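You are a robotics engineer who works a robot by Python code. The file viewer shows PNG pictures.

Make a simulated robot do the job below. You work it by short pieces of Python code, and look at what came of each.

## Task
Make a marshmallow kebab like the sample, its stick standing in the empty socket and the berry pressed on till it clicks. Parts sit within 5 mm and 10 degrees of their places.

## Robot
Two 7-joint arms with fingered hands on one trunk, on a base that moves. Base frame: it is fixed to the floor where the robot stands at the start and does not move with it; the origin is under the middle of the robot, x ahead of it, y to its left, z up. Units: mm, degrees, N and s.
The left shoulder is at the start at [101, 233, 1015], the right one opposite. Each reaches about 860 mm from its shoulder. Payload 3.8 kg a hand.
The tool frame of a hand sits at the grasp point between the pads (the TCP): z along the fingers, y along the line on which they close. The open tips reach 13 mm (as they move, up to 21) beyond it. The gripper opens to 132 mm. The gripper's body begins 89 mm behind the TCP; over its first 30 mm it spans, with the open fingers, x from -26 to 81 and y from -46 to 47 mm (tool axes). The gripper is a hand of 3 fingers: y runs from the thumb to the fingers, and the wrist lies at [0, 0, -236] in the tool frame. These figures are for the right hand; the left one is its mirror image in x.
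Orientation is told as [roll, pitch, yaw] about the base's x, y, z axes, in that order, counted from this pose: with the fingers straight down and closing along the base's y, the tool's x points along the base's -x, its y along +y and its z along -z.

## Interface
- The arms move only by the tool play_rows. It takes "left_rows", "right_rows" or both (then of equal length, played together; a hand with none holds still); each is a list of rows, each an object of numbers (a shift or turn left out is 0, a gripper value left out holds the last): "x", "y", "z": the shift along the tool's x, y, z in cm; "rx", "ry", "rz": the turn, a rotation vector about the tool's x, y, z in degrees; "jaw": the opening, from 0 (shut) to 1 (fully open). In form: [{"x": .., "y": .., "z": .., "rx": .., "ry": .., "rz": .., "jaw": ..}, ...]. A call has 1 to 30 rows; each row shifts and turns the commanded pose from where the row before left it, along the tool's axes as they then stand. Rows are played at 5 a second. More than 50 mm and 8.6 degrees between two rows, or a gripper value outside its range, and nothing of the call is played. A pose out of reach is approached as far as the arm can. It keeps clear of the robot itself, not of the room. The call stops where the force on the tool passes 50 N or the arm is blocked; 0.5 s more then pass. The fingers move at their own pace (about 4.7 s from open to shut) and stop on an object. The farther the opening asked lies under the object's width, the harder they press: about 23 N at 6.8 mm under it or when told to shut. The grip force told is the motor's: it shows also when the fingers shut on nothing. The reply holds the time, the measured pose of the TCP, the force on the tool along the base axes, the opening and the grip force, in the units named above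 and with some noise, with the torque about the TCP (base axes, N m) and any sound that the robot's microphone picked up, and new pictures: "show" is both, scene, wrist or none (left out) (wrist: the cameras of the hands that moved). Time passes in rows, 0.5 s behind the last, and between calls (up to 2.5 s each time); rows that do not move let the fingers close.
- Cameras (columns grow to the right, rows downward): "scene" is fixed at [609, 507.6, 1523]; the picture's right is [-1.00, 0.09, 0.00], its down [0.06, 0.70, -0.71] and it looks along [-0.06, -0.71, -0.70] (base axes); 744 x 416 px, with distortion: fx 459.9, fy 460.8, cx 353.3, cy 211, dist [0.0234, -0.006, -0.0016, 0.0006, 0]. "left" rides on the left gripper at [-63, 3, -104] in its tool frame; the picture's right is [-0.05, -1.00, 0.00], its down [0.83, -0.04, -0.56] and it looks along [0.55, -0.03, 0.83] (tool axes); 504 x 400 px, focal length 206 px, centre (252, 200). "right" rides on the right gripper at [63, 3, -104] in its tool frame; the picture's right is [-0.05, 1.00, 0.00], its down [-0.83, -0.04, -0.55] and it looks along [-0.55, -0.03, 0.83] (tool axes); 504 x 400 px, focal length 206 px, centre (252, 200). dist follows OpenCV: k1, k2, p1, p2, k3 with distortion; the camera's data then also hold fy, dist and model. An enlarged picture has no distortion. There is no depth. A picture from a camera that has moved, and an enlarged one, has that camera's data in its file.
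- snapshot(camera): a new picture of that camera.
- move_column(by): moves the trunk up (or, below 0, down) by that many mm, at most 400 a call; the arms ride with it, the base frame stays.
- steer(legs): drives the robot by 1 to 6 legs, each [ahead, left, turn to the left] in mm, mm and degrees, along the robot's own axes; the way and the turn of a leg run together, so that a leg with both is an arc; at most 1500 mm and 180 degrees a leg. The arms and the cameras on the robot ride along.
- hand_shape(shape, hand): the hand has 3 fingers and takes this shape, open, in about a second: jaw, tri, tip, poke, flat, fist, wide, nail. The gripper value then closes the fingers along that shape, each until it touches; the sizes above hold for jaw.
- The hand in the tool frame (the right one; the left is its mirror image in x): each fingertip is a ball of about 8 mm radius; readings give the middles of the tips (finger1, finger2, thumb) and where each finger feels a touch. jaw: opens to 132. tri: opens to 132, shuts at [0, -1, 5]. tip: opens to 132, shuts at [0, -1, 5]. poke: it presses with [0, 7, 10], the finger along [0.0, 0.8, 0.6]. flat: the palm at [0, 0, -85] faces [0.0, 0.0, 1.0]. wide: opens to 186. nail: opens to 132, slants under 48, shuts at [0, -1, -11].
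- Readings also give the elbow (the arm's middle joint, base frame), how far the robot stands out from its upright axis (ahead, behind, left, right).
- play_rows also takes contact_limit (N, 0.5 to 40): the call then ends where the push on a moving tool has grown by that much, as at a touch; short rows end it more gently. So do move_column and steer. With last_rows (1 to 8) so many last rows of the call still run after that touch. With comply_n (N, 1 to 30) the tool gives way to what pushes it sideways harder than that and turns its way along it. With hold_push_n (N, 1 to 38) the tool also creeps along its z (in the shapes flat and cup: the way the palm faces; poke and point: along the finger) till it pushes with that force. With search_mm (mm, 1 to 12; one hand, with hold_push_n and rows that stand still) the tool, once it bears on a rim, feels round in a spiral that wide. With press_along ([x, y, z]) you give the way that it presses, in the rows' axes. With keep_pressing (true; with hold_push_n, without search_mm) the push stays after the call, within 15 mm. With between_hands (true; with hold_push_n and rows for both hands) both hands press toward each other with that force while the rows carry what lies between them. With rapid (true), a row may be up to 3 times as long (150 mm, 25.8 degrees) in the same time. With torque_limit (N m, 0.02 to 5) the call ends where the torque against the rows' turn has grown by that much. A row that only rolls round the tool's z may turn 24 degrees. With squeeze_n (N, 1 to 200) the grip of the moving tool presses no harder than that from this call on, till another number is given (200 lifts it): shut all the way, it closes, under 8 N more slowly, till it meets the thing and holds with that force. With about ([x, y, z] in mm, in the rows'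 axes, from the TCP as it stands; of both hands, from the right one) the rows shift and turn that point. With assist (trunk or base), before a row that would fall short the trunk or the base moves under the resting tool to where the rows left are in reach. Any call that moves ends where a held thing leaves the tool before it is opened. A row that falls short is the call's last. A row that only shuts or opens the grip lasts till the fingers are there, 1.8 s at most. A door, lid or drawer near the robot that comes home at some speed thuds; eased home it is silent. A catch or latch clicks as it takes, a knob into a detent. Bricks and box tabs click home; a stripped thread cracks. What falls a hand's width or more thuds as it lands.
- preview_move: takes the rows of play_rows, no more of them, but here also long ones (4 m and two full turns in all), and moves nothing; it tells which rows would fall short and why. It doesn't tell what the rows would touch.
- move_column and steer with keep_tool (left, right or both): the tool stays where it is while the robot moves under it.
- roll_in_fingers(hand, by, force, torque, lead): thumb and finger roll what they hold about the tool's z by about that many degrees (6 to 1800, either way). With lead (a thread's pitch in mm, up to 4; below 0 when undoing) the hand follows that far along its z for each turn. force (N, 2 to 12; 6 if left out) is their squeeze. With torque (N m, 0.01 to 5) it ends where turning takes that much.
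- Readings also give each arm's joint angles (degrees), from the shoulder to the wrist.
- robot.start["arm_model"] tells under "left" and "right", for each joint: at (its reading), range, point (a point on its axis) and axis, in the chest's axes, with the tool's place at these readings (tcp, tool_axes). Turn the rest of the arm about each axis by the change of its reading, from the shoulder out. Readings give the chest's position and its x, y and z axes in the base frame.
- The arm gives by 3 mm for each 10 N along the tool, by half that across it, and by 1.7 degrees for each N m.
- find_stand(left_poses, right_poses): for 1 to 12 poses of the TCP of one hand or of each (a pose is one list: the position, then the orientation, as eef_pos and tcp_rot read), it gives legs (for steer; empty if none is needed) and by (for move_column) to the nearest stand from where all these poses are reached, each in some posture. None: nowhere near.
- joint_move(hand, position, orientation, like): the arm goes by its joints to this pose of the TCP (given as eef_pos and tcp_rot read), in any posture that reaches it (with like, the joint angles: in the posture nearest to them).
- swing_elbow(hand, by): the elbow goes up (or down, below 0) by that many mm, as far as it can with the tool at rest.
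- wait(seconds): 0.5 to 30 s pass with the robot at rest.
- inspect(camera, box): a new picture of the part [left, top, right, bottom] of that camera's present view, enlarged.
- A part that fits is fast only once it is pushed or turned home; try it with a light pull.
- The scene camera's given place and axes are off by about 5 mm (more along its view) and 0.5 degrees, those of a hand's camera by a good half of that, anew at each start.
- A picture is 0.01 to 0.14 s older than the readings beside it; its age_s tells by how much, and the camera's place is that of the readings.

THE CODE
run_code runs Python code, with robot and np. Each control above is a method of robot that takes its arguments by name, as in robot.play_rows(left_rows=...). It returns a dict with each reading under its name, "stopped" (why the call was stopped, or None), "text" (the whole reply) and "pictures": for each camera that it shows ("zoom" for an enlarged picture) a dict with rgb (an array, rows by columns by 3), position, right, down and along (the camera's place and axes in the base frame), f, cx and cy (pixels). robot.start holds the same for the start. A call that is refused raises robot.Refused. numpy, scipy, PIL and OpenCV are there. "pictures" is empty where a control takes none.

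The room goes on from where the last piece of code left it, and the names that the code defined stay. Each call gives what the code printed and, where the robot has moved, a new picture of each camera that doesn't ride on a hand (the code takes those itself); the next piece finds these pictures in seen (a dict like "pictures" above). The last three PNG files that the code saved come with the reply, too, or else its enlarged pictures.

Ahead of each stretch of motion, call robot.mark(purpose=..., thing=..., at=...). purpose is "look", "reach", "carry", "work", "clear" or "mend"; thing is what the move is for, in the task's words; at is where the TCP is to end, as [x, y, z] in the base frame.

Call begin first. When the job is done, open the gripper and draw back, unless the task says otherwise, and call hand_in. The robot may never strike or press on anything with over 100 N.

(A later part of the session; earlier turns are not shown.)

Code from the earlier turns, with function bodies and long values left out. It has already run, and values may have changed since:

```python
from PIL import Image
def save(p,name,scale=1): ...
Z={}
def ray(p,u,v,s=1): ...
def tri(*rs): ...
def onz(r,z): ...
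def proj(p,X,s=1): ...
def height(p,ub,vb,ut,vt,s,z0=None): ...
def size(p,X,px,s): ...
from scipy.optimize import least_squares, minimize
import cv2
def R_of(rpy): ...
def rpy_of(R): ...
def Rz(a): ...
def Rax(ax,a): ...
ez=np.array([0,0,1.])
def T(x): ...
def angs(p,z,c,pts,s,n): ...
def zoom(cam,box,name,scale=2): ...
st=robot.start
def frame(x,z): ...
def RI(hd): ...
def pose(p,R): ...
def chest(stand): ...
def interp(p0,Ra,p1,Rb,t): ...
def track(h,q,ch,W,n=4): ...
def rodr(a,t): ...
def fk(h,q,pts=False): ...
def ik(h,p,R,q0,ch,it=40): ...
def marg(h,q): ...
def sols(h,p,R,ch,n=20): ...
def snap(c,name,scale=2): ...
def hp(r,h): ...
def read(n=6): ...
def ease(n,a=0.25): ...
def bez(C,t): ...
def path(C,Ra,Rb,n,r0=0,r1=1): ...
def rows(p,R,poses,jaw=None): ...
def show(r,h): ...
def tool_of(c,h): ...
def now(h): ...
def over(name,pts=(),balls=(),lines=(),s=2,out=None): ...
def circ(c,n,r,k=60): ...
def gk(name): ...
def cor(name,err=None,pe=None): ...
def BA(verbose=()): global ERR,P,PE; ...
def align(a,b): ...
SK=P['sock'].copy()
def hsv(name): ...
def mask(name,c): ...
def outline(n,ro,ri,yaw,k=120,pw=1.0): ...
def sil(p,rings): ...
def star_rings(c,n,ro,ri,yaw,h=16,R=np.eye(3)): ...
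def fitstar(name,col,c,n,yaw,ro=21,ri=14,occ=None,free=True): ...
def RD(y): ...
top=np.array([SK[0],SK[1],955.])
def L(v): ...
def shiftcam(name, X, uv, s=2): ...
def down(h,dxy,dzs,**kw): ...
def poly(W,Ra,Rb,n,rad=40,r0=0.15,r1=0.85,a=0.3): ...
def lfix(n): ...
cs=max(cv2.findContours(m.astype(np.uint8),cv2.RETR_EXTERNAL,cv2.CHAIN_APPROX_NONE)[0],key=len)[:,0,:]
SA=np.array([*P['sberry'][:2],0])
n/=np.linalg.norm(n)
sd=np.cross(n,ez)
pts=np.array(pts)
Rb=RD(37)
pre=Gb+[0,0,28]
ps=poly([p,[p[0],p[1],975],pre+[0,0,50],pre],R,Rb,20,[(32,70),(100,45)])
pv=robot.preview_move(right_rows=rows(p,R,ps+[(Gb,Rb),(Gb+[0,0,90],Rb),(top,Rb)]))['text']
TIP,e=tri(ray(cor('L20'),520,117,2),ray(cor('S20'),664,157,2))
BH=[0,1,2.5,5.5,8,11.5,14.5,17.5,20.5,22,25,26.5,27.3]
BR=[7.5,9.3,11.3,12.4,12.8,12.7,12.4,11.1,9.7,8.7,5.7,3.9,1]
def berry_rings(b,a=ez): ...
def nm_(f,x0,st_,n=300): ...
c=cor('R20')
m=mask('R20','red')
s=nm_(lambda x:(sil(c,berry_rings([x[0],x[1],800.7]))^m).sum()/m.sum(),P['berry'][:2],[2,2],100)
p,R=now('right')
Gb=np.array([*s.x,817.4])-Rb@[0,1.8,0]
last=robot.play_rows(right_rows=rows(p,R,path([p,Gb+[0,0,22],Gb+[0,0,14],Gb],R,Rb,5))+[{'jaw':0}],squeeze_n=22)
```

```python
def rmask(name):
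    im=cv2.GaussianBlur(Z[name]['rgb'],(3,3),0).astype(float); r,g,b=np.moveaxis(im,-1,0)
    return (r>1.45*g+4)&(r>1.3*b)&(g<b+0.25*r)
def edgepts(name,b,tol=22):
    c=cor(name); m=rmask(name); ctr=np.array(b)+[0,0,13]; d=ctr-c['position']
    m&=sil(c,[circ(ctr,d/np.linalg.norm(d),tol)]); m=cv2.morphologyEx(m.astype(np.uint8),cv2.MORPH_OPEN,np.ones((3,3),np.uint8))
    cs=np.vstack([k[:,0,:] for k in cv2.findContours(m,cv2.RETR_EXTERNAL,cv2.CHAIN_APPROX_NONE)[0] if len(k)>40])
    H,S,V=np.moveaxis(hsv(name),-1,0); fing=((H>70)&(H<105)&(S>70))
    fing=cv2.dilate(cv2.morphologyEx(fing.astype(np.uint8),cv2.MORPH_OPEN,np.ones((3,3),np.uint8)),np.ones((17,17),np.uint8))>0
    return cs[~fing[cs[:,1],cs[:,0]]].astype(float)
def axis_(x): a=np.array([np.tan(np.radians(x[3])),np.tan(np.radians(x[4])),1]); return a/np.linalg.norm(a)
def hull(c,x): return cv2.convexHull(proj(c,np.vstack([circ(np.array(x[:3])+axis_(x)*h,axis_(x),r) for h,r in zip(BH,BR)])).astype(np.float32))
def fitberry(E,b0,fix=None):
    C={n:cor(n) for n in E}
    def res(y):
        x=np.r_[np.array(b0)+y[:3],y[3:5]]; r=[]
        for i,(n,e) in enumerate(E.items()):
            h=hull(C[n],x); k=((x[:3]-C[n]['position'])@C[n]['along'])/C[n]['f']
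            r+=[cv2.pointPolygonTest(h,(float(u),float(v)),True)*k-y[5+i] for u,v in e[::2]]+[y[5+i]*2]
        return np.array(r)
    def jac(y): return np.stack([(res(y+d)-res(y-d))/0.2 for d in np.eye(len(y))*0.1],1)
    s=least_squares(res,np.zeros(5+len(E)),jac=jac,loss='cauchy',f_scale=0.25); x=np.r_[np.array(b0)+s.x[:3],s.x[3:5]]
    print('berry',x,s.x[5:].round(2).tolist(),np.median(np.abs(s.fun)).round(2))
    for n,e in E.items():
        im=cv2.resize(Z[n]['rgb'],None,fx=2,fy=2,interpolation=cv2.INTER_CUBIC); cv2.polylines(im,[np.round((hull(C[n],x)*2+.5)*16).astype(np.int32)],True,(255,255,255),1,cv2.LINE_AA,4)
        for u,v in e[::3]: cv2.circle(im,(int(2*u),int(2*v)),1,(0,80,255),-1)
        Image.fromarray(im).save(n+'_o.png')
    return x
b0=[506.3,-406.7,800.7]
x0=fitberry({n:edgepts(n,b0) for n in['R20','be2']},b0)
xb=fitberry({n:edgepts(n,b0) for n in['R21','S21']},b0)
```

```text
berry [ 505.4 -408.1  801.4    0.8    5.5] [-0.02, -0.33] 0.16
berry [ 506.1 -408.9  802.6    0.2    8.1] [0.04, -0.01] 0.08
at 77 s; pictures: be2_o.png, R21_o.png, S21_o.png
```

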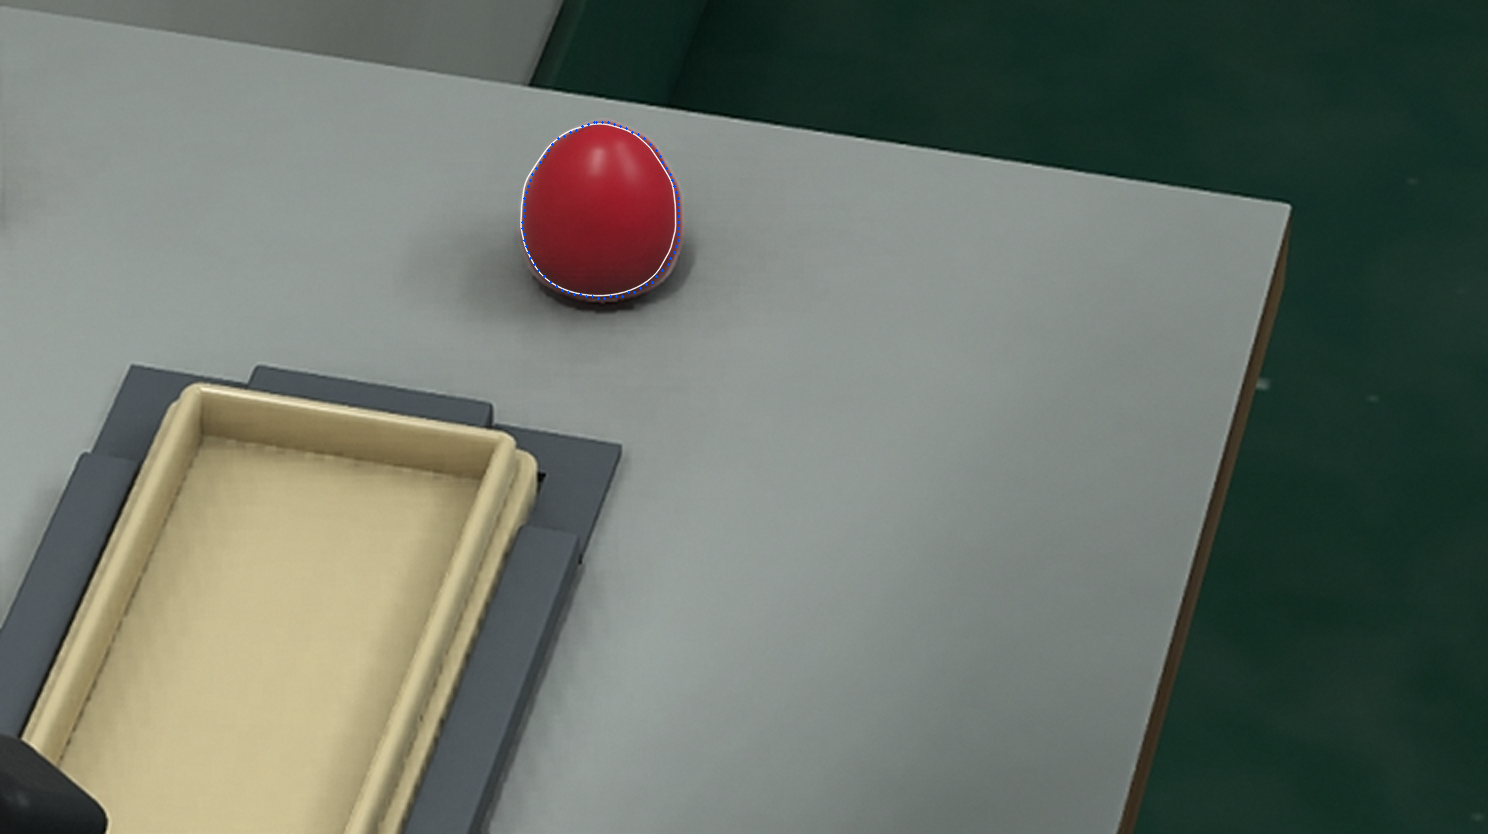

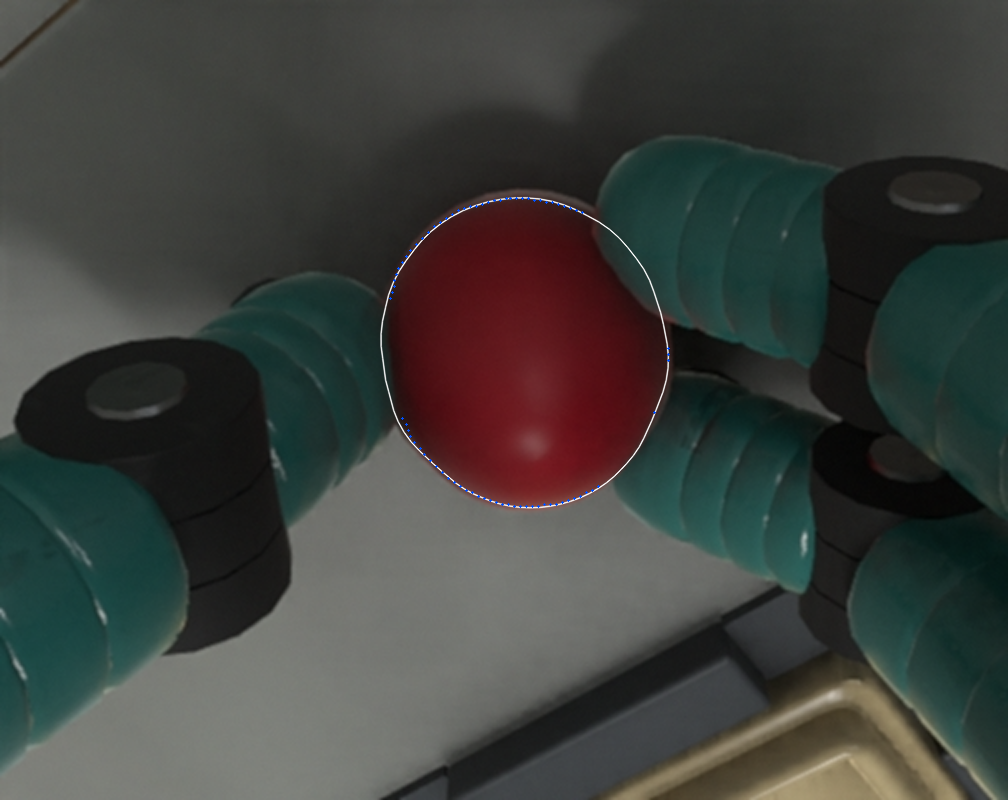

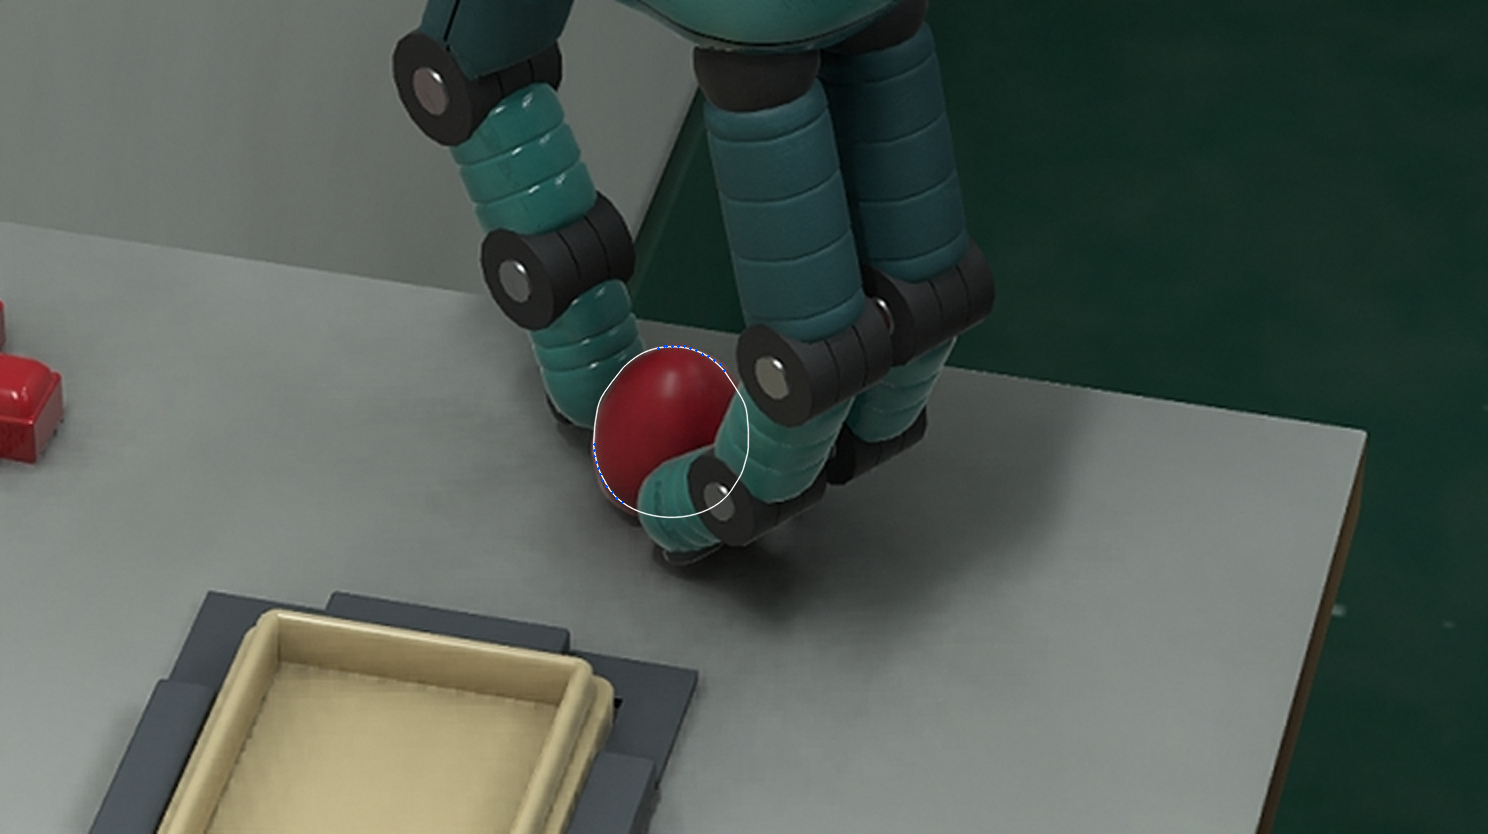

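```python
p,R=now('right'); hl=R.T@(np.array([506.2,-407.0,800.8])-p); print(hl)
R2=R; tgt=TIP+[0,0,6]-R2@hl
ps=poly([p,p+[0,0,90],tgt+[-18,-42,14],tgt],R,R2,18,[(55,80),(60,35)])
pv=robot.preview_move(right_rows=rows(p,R,ps))['text'];print(pv); assert pv.startswith('every')
robot.mark(purpose='carry',thing='berry',at=L(tgt))
last=robot.play_rows(right_rows=rows(p,R,ps)); show(last,'right');print(tgt)
zoom('right',[182,110,322,240],'R22');zoom('left',[212,50,296,117],'L22');zoom('scene',[250,225,330,285],'S22');
```

```text
[-0.1  2.5 17.1]
every row is in reach
right fingertips at the last pose, as now bent (base frame): [[664.0, 23.0, 945.0], [683.0, 37.0, 945.0], [694.0, 3.0, 947.0]]
stopped: None
clock: 81.0
right_eef_pos: [684.6, 17.2, 950.1]
right_tcp_rot: [-0.4, 0.0, 36.9]
right_ft_force: [0.6, 0.2, 0.4]
right_moment: [0.01, -0.02, -0.01]
right_gripper_width: 18.9
right_grasp_force: 15.7
right_shape: jaw
right_fingertips: [[12.2, 16.8, 5.1], [-11.0, 17.2, 5.4], [0.3, -16.5, 3.4]]
right_touch: [[8.2, 13.0, 4.8], [-7.6, 13.2, 5.2], [0.0, -11.0, 3.8]]
right_joint angles: [142.6, 52.8, -87.3, 81.3, -66.9, 95.1, 112.3]
right_elbow: [507.5, -221.5, 1146.6]
right joints allow a turn about the tool's z of: [60.0, -280.0]
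robot x, y, heading: [122.3, 99.0, 0.0]
chest position: [179.2, 99.9, 1005.5]
[685.1  15.2 951.6]
at 81 s; pictures: scene, R22.png, L22.png, S22.png
```

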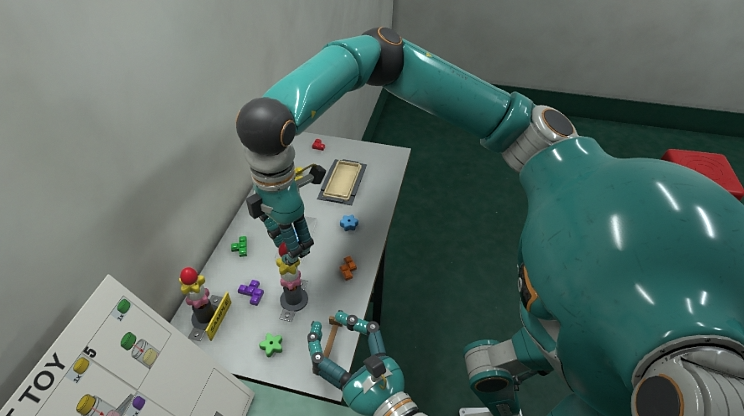

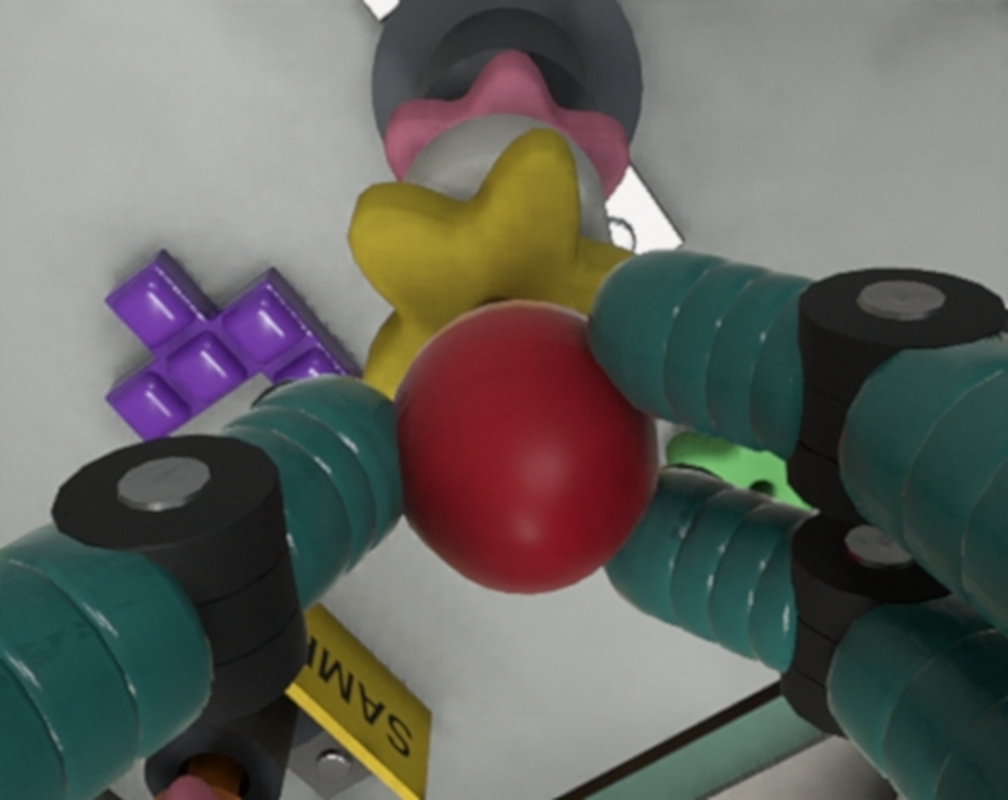

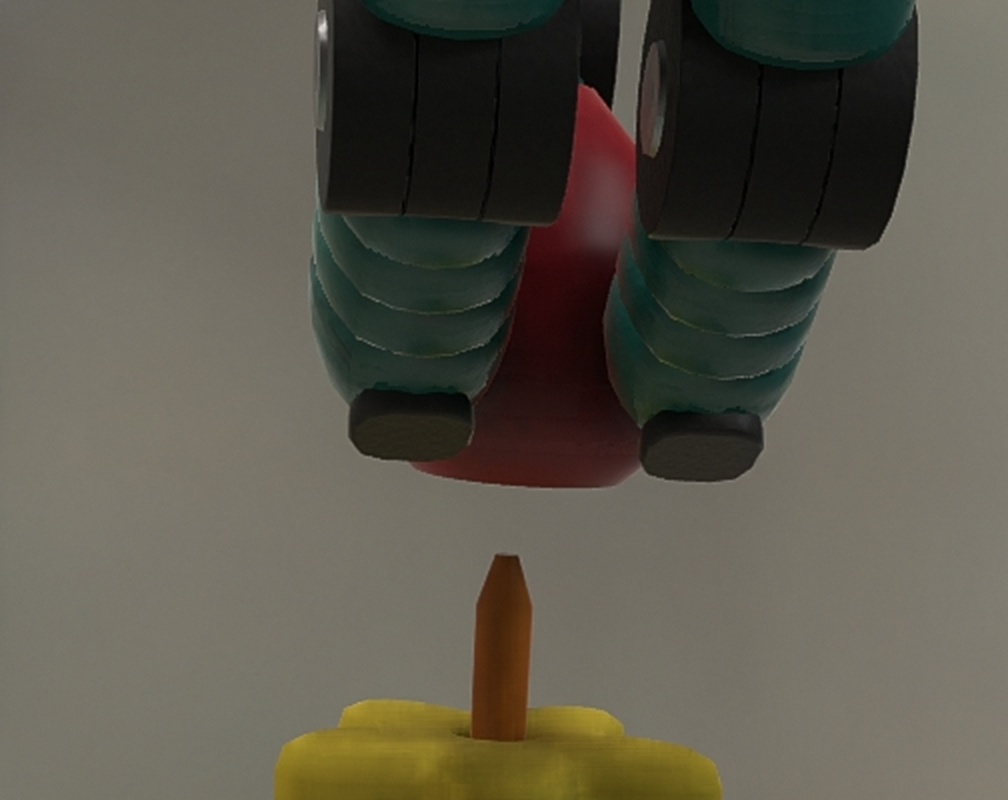

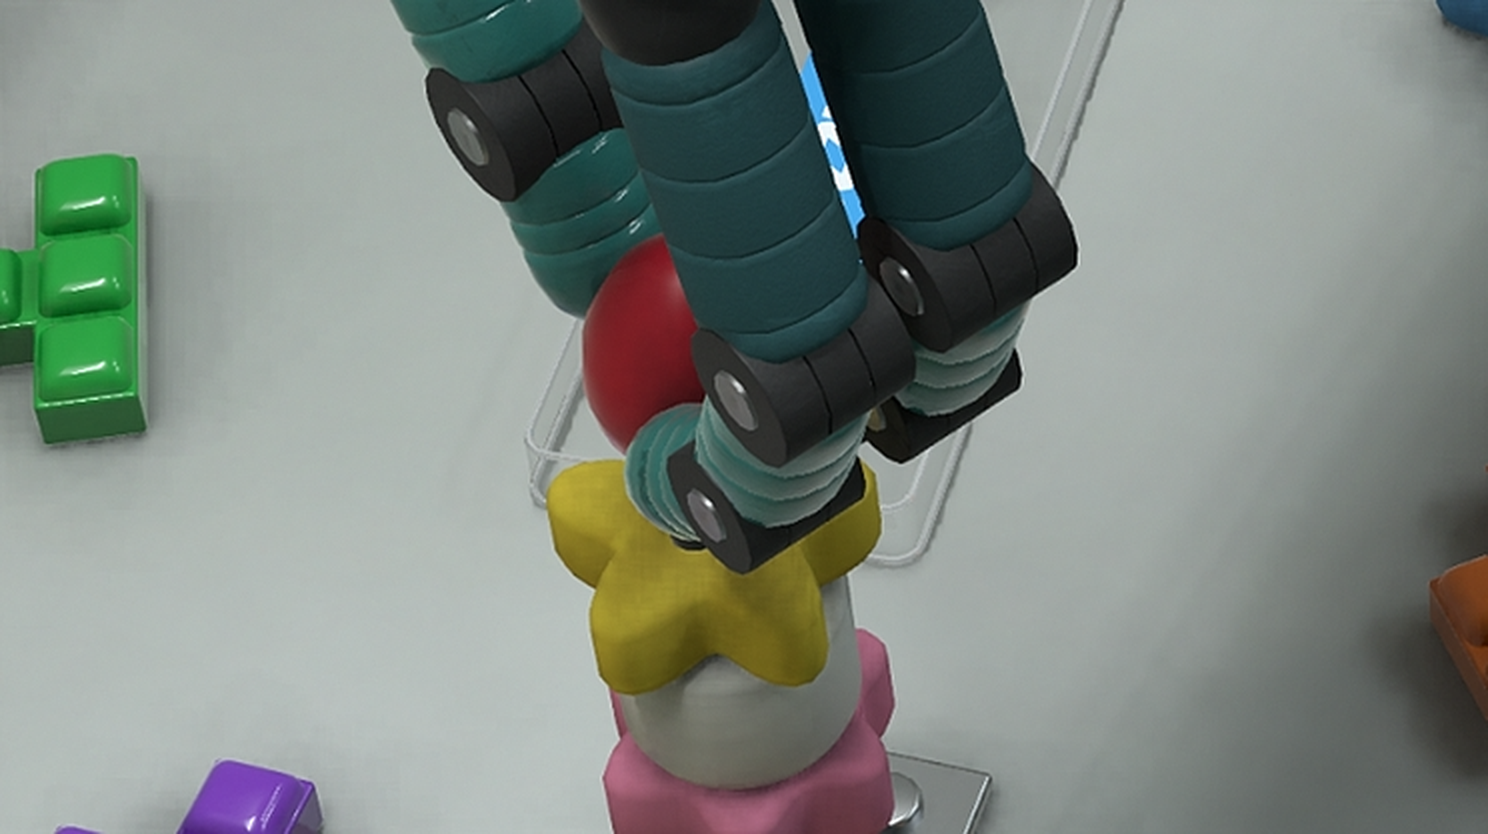

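```python
lfix('L22'); shiftcam('R22',P['tabC'],(683,241))
print('tipL',proj(cor('L22'),TIP,2),'star hole R',proj(cor('R22'),TIP-[0,0,13],2))
BH=[0,2.5,7.5,14.5,22,27,28];BR=[8.2,11.4,13,12.6,9,4,0.5]
E={'R22':[(525,299),(480,306),(445,325),(418,354),(570,307),(400,395),(406,512),(430,548),(460,576),(495,591),(527,594),(565,587),(598,567),(657,460),(654,485)],
'L22':[(412,464),(425,473),(460,480),(510,486),(560,488),(595,488),(618,484),(638,470),(592,87),(612,112),(633,141)],
'S22':[(582,350),(585,385),(595,416),(608,439),(622,452),(587,313),(603,281),(625,254),(645,240),(660,235)]}
E={k:np.repeat((np.array(v)+.5)/2-.5,2,0) for k,v in E.items()}
xb=fitberry(E,TIP+[0,1.5,5.5]);print(xb[:3]-TIP, xb[:3]+axis_(xb)*12-TIP)
```

```text
left pose differs ('left', np.float64(570.5), np.float64(223.3), np.float64(949.4))
pin R22 [1.8 0.9]
tipL [507.9 549.9] star hole R [502.  333.9]
berry [681.6  18.5 934.4   1.1   0. ] [-0.57, -0.18, -0.79] 0.11
[-2.2  1.2  5.9] [-2.   1.2 17.9]
at 81 s; pictures: R22_o.png, L22_o.png, S22_o.png
```

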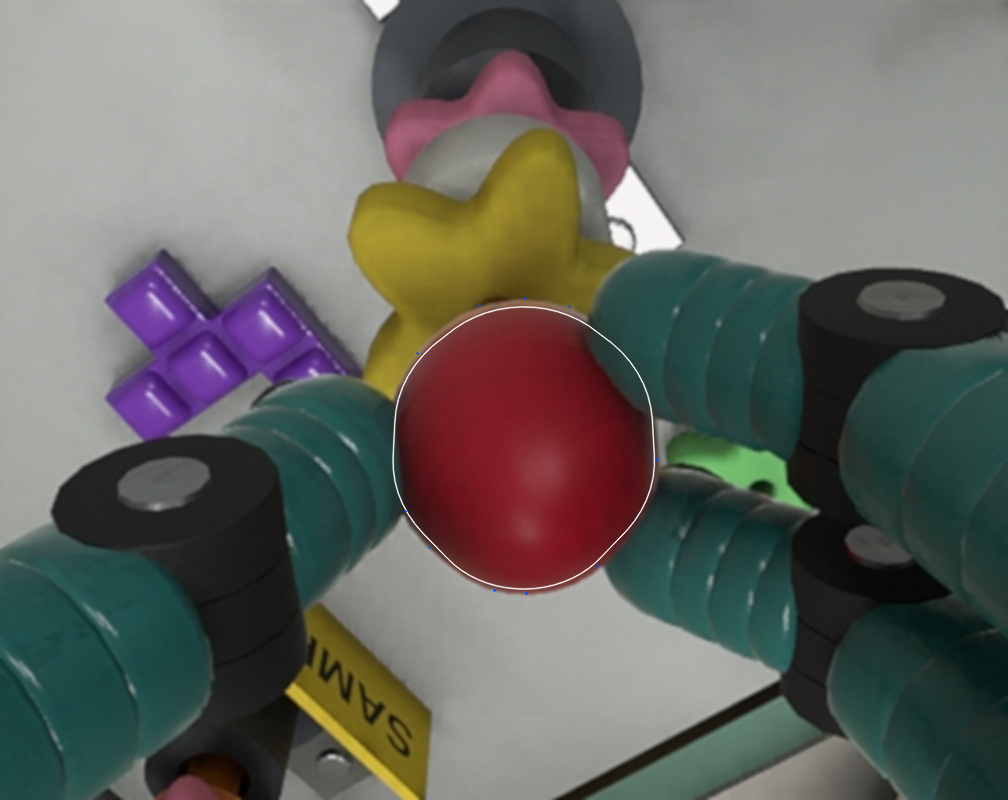

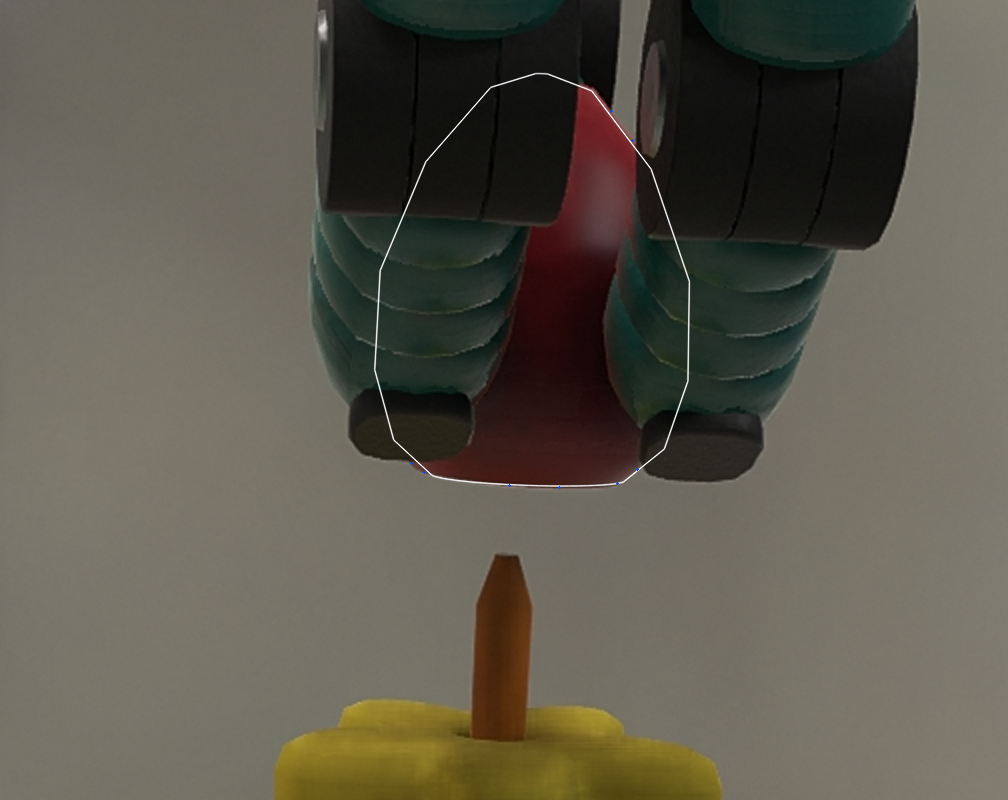

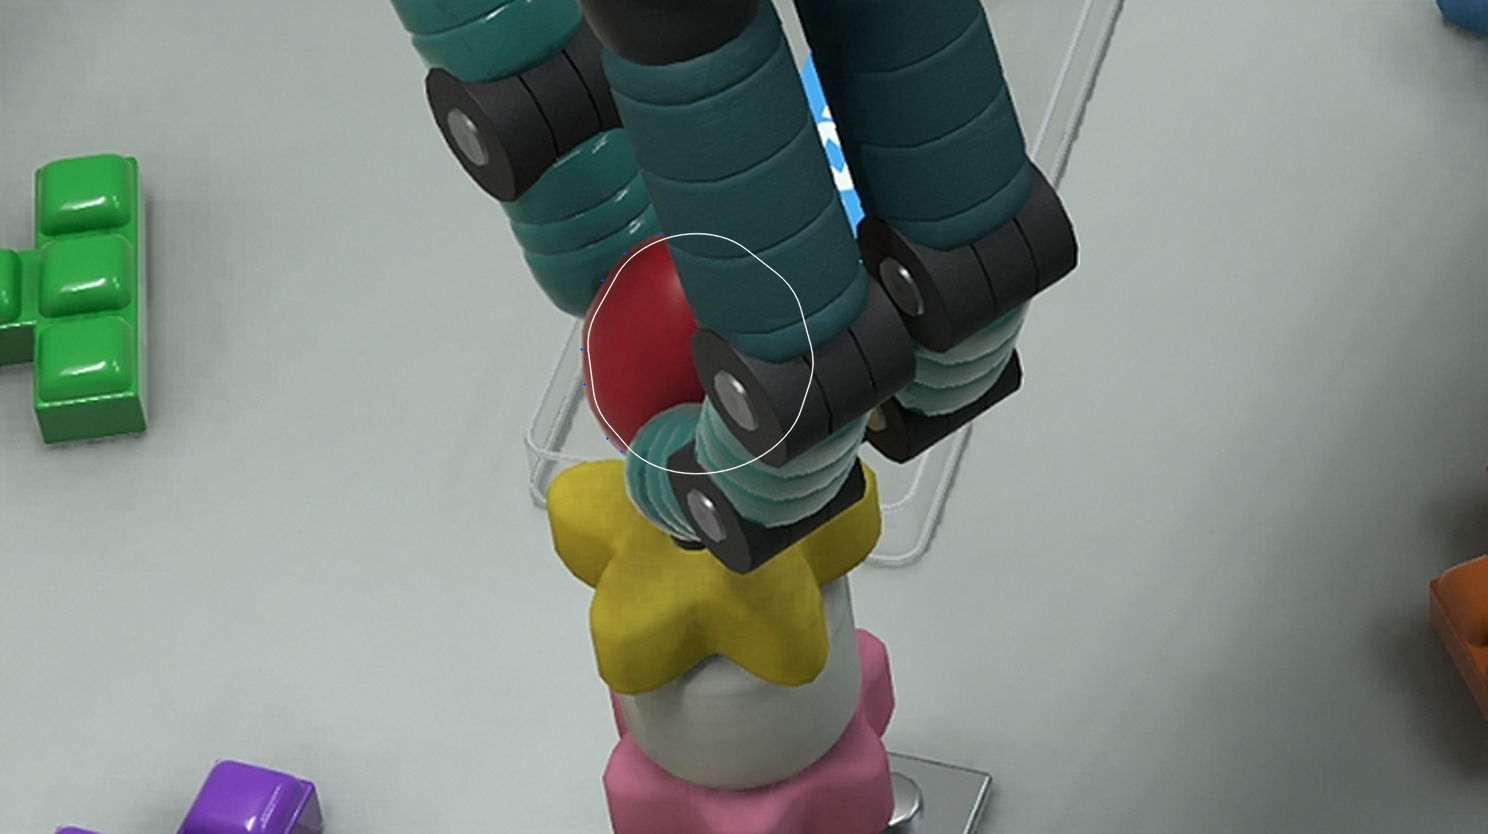

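```python
p,R=now('right'); zh=p[2]
robot.mark(purpose='work',thing='berry',at=L(p+[2,-1.3,-19]))
last=down('right',(2.0,-1.2),[1.5,4,6.5,9,11,13,15,17,19],contact_limit=4); show(last,'right')
print(zh-now('right')[0][2])
zoom('left',[212,70,296,137],'L23');
```

```text
stopped: None
clock: 83.3
right_eef_pos: [687.0, 14.4, 931.7]
right_tcp_rot: [-0.4, -0.1, 36.9]
right_ft_force: [-0.1, -0.2, -0.4]
right_moment: [0.01, -0.01, 0.0]
right_gripper_width: 18.9
right_grasp_force: 15.2
right_shape: jaw
right_fingertips: [[12.2, 16.8, 5.1], [-11.0, 17.2, 5.4], [0.3, -16.5, 3.4]]
right_touch: [[7.4, 13.6, 4.8], [-8.0, 13.4, 5.4], [0.1, -11.5, 3.9]]
right_joint angles: [140.8, 53.1, -87.7, 82.4, -68.2, 93.2, 112.4]
right_elbow: [511.0, -224.0, 1138.8]
right joints allow a turn about the tool's z of: [60.0, -280.0]
robot x, y, heading: [122.3, 99.0, 0.0]
chest position: [179.2, 99.9, 1005.5]
19.751248723385515
at 83 s; pictures: scene, L23.png
```

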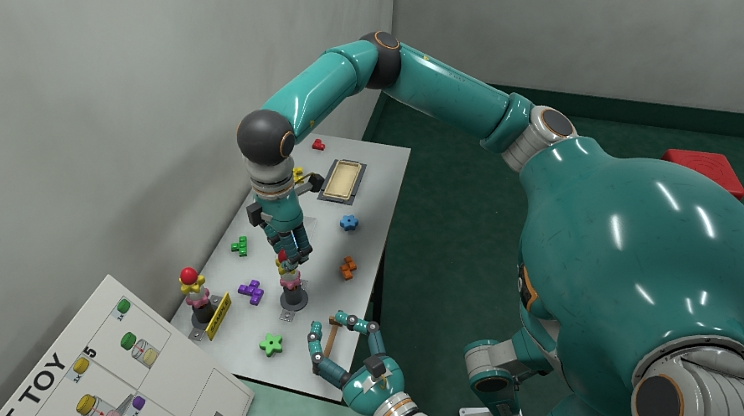

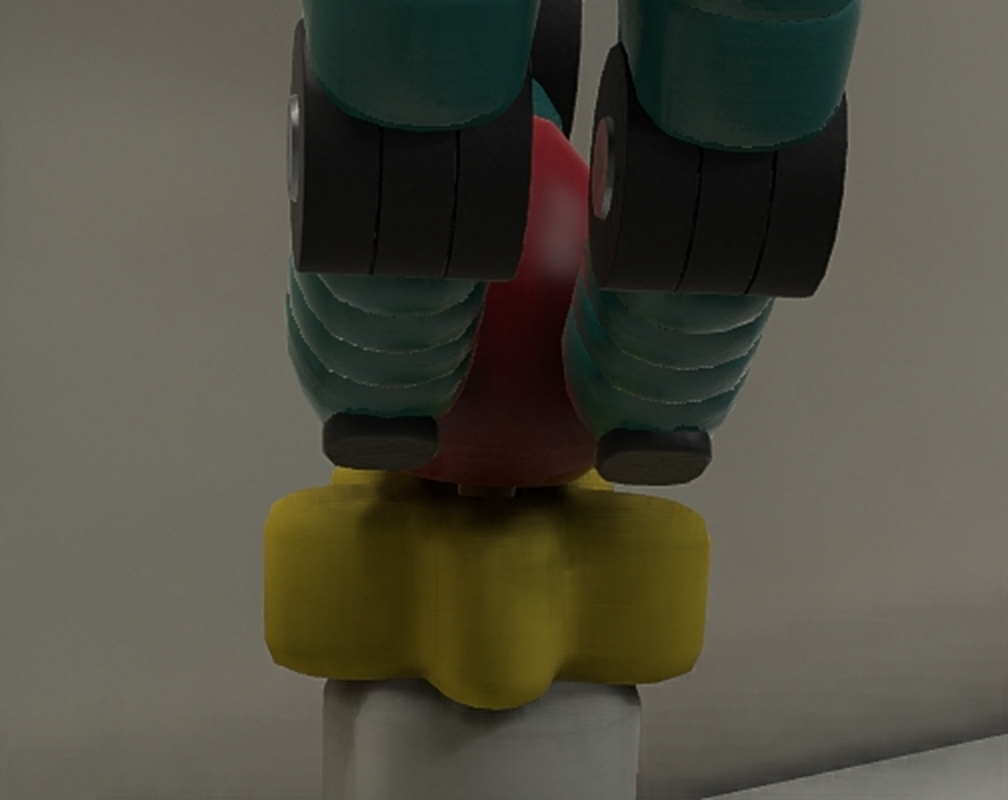

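```python
zs=now('right')[0][2]
last=down('right',(0,0),[1,2,3,4,5,6,7],contact_limit=16); show(last,'right')
print([k for k in last if k not in st], zs-now('right')[0][2])
zoom('left',[212,70,296,137],'L24');zoom('left',[202,80,302,190],'L24b');
```

```text
stopped: None
clock: 84.9
right_eef_pos: [685.4, 16.6, 928.2]
right_tcp_rot: [-0.3, -0.2, 36.9]
right_ft_force: [0.1, 0.4, 7.7]
right_moment: [0.06, 0.01, 0.03]
right_gripper_width: 18.7
right_grasp_force: 21.8
right_shape: jaw
right_fingertips: [[12.7, 15.2, 5.0], [-12.3, 17.0, 4.7], [0.3, -16.5, 3.4]]
right_touch: [[8.6, 13.0, 5.6], [-7.7, 12.7, 4.0], [-0.6, -11.2, 3.9]]
right_joint angles: [140.5, 53.2, -87.6, 82.9, -68.3, 92.7, 112.7]
right_elbow: [512.1, -222.8, 1139.2]
right joints allow a turn about the tool's z of: [60.0, -280.0]
robot x, y, heading: [122.3, 99.0, 0.0]
chest position: [178.8, 100.0, 1005.6]
heard: snap
['right_touch', "right joints allow a turn about the tool's z of", 'heard'] 2.2154476026055363
at 85 s; pictures: scene, L24.png, L24b.png
```

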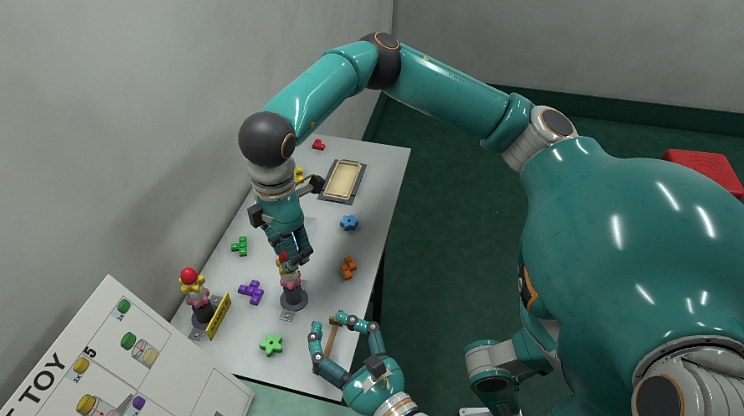

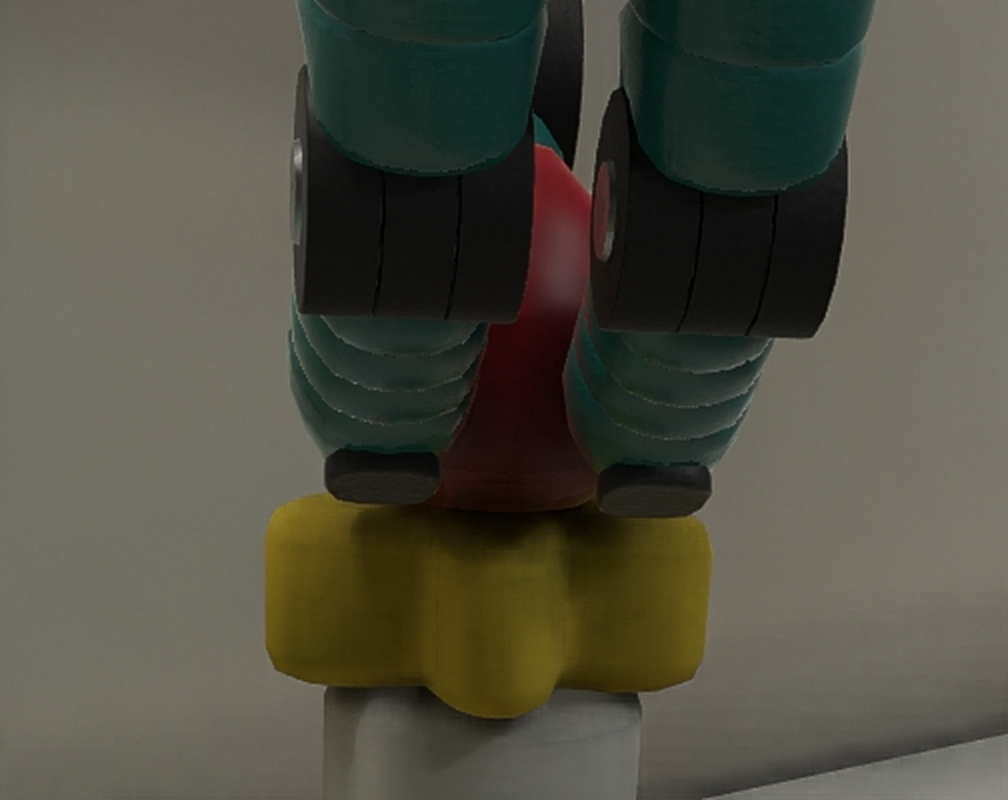

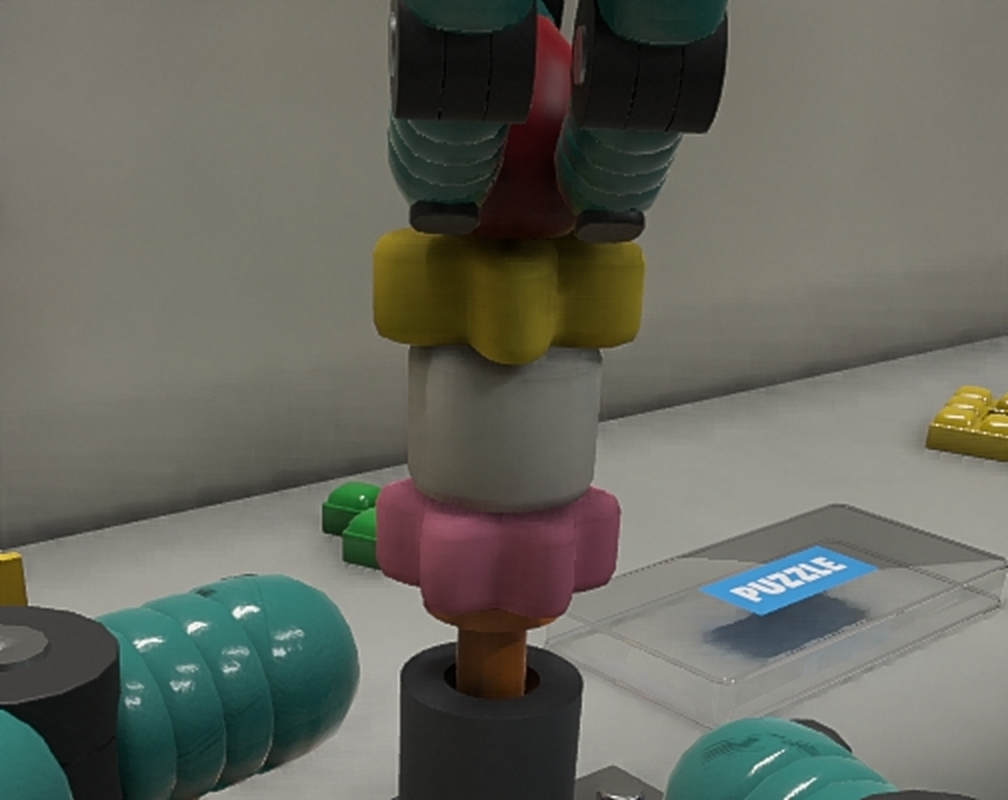

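```python
p,R=now('right')
robot.mark(purpose='work',thing='berry',at=L(p+[0,0,5]))
last=down('right',(0,0),[-3,-6,-8.5]); show(last,'right')
zoom('left',[202,80,302,190],'L25');print(now('right')[0]-p)
```

```text
stopped: None
clock: 85.9
right_eef_pos: [686.6, 14.8, 932.8]
right_tcp_rot: [-0.2, -0.1, 36.9]
right_ft_force: [0.1, 0.7, -0.1]
right_moment: [0.05, 0.06, 0.0]
right_gripper_width: 18.4
right_grasp_force: 21.1
right_shape: jaw
right_fingertips: [[12.7, 15.2, 5.0], [-12.0, 17.5, 5.0], [0.3, -16.5, 3.4]]
right_touch: [[7.5, 13.0, 4.6], [-8.0, 12.6, 5.1], [-1.0, -11.5, 4.6]]
right_joint angles: [140.9, 53.1, -87.5, 82.3, -68.0, 93.5, 112.3]
right_elbow: [510.6, -226.5, 1140.6]
right joints allow a turn about the tool's z of: [60.0, -280.0]
robot x, y, heading: [122.3, 99.0, 0.0]
chest position: [179.1, 100.0, 1005.5]
[ 1.9 -2.1  3.9]
at 86 s; pictures: scene, L25.png
```

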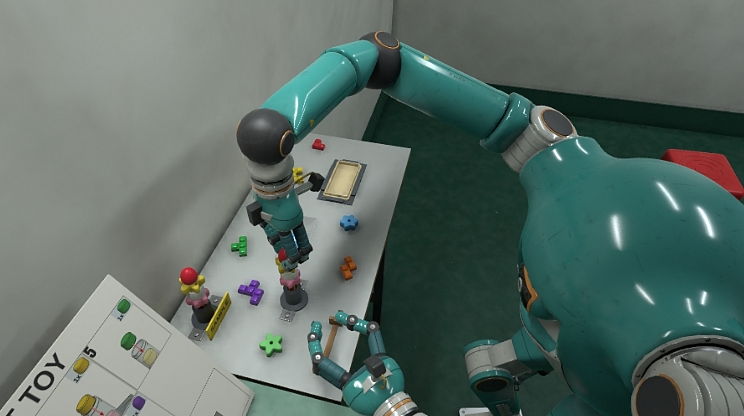

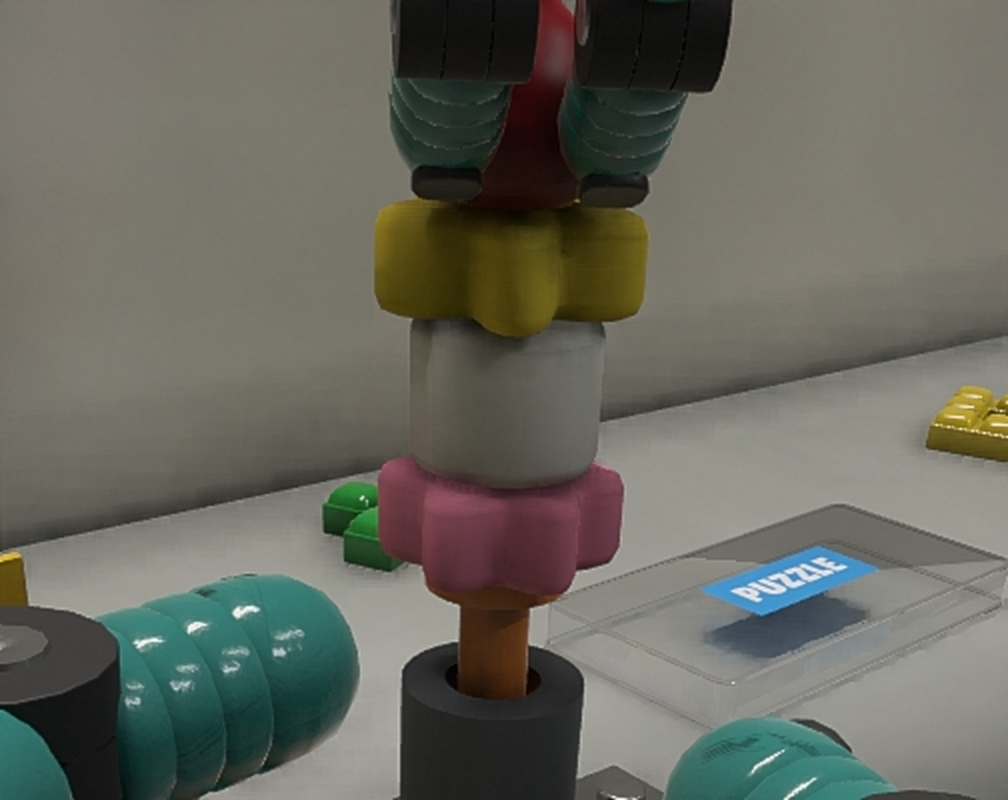

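```python
p,R=now('right')
robot.mark(purpose='carry',thing='kebab',at=L(p-[0,0,4.2]))
last=down('right',(0,0),[2.5,4.2]); print(last['right_ft_force'],last.get('heard'))
p,R=now('right'); pl_,Rl=now('left'); end=p+[-90,-130,85]
rr=rows(p,R,poly([p,p+[0,0,75],end],R,R,11,[(35,60)]),jaw=0.6)
lr=rows(pl_,Rl,path([pl_,pl_+[-20,45,60]],Rl,Rl,11),jaw=0.6)
pv=robot.preview_move(right_rows=rr,left_rows=lr)['text'];print(pv); assert pv.startswith('every')
robot.mark(purpose='clear',thing='kebab',at=L(end))
last=robot.play_rows(right_rows=[{'jaw':0.3}]+rr,left_rows=[{'x':0}]+lr); show(last,'right');print(last['left_eef_pos'],last['left_ft_force'])
zoom('left',[130,105,300,260],'L26');zoom('scene',[255,240,330,305],'S26');zoom('scene',[150,120,420,400],'S26all');
```

```text
[-0.6, 0.2, 0.7] None
every row is in reach
left fingertips at the last pose, as now bent (base frame): [[620.0, 181.0, 960.0], [620.0, 181.0, 936.0], [582.0, 160.0, 948.0]]
right fingertips at the last pose, as now bent (base frame): [[578.0, -109.0, 1009.0], [596.0, -94.0, 1009.0], [607.0, -129.0, 1010.0]]
stopped: None
clock: 90.3
right_eef_pos: [594.5, -114.6, 1015.3]
right_tcp_rot: [-0.4, -0.2, 36.9]
right_ft_force: [-0.2, -0.5, -0.5]
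right_moment: [-0.02, -0.05, -0.01]
right_gripper_width: 78.1
right_grasp_force: 0.0
right_shape: jaw
right_fingertips: [[11.9, 47.3, 4.6], [-12.4, 47.9, 5.2], [-0.2, -48.0, 4.3]]
right_joint angles: [148.3, 78.8, -83.1, 102.1, -61.0, 104.4, 111.4]
right_elbow: [424.1, -343.8, 1161.0]
right joints allow a turn about the tool's z of: [60.0, -280.0]
robot x, y, heading: [122.3, 99.0, 0.0]
chest position: [179.2, 99.9, 1005.4]
[599.4, 173.7, 948.7] [0.3, 0.5, 1.1]
at 90 s; pictures: scene, L26.png, S26.png, S26all.png
```

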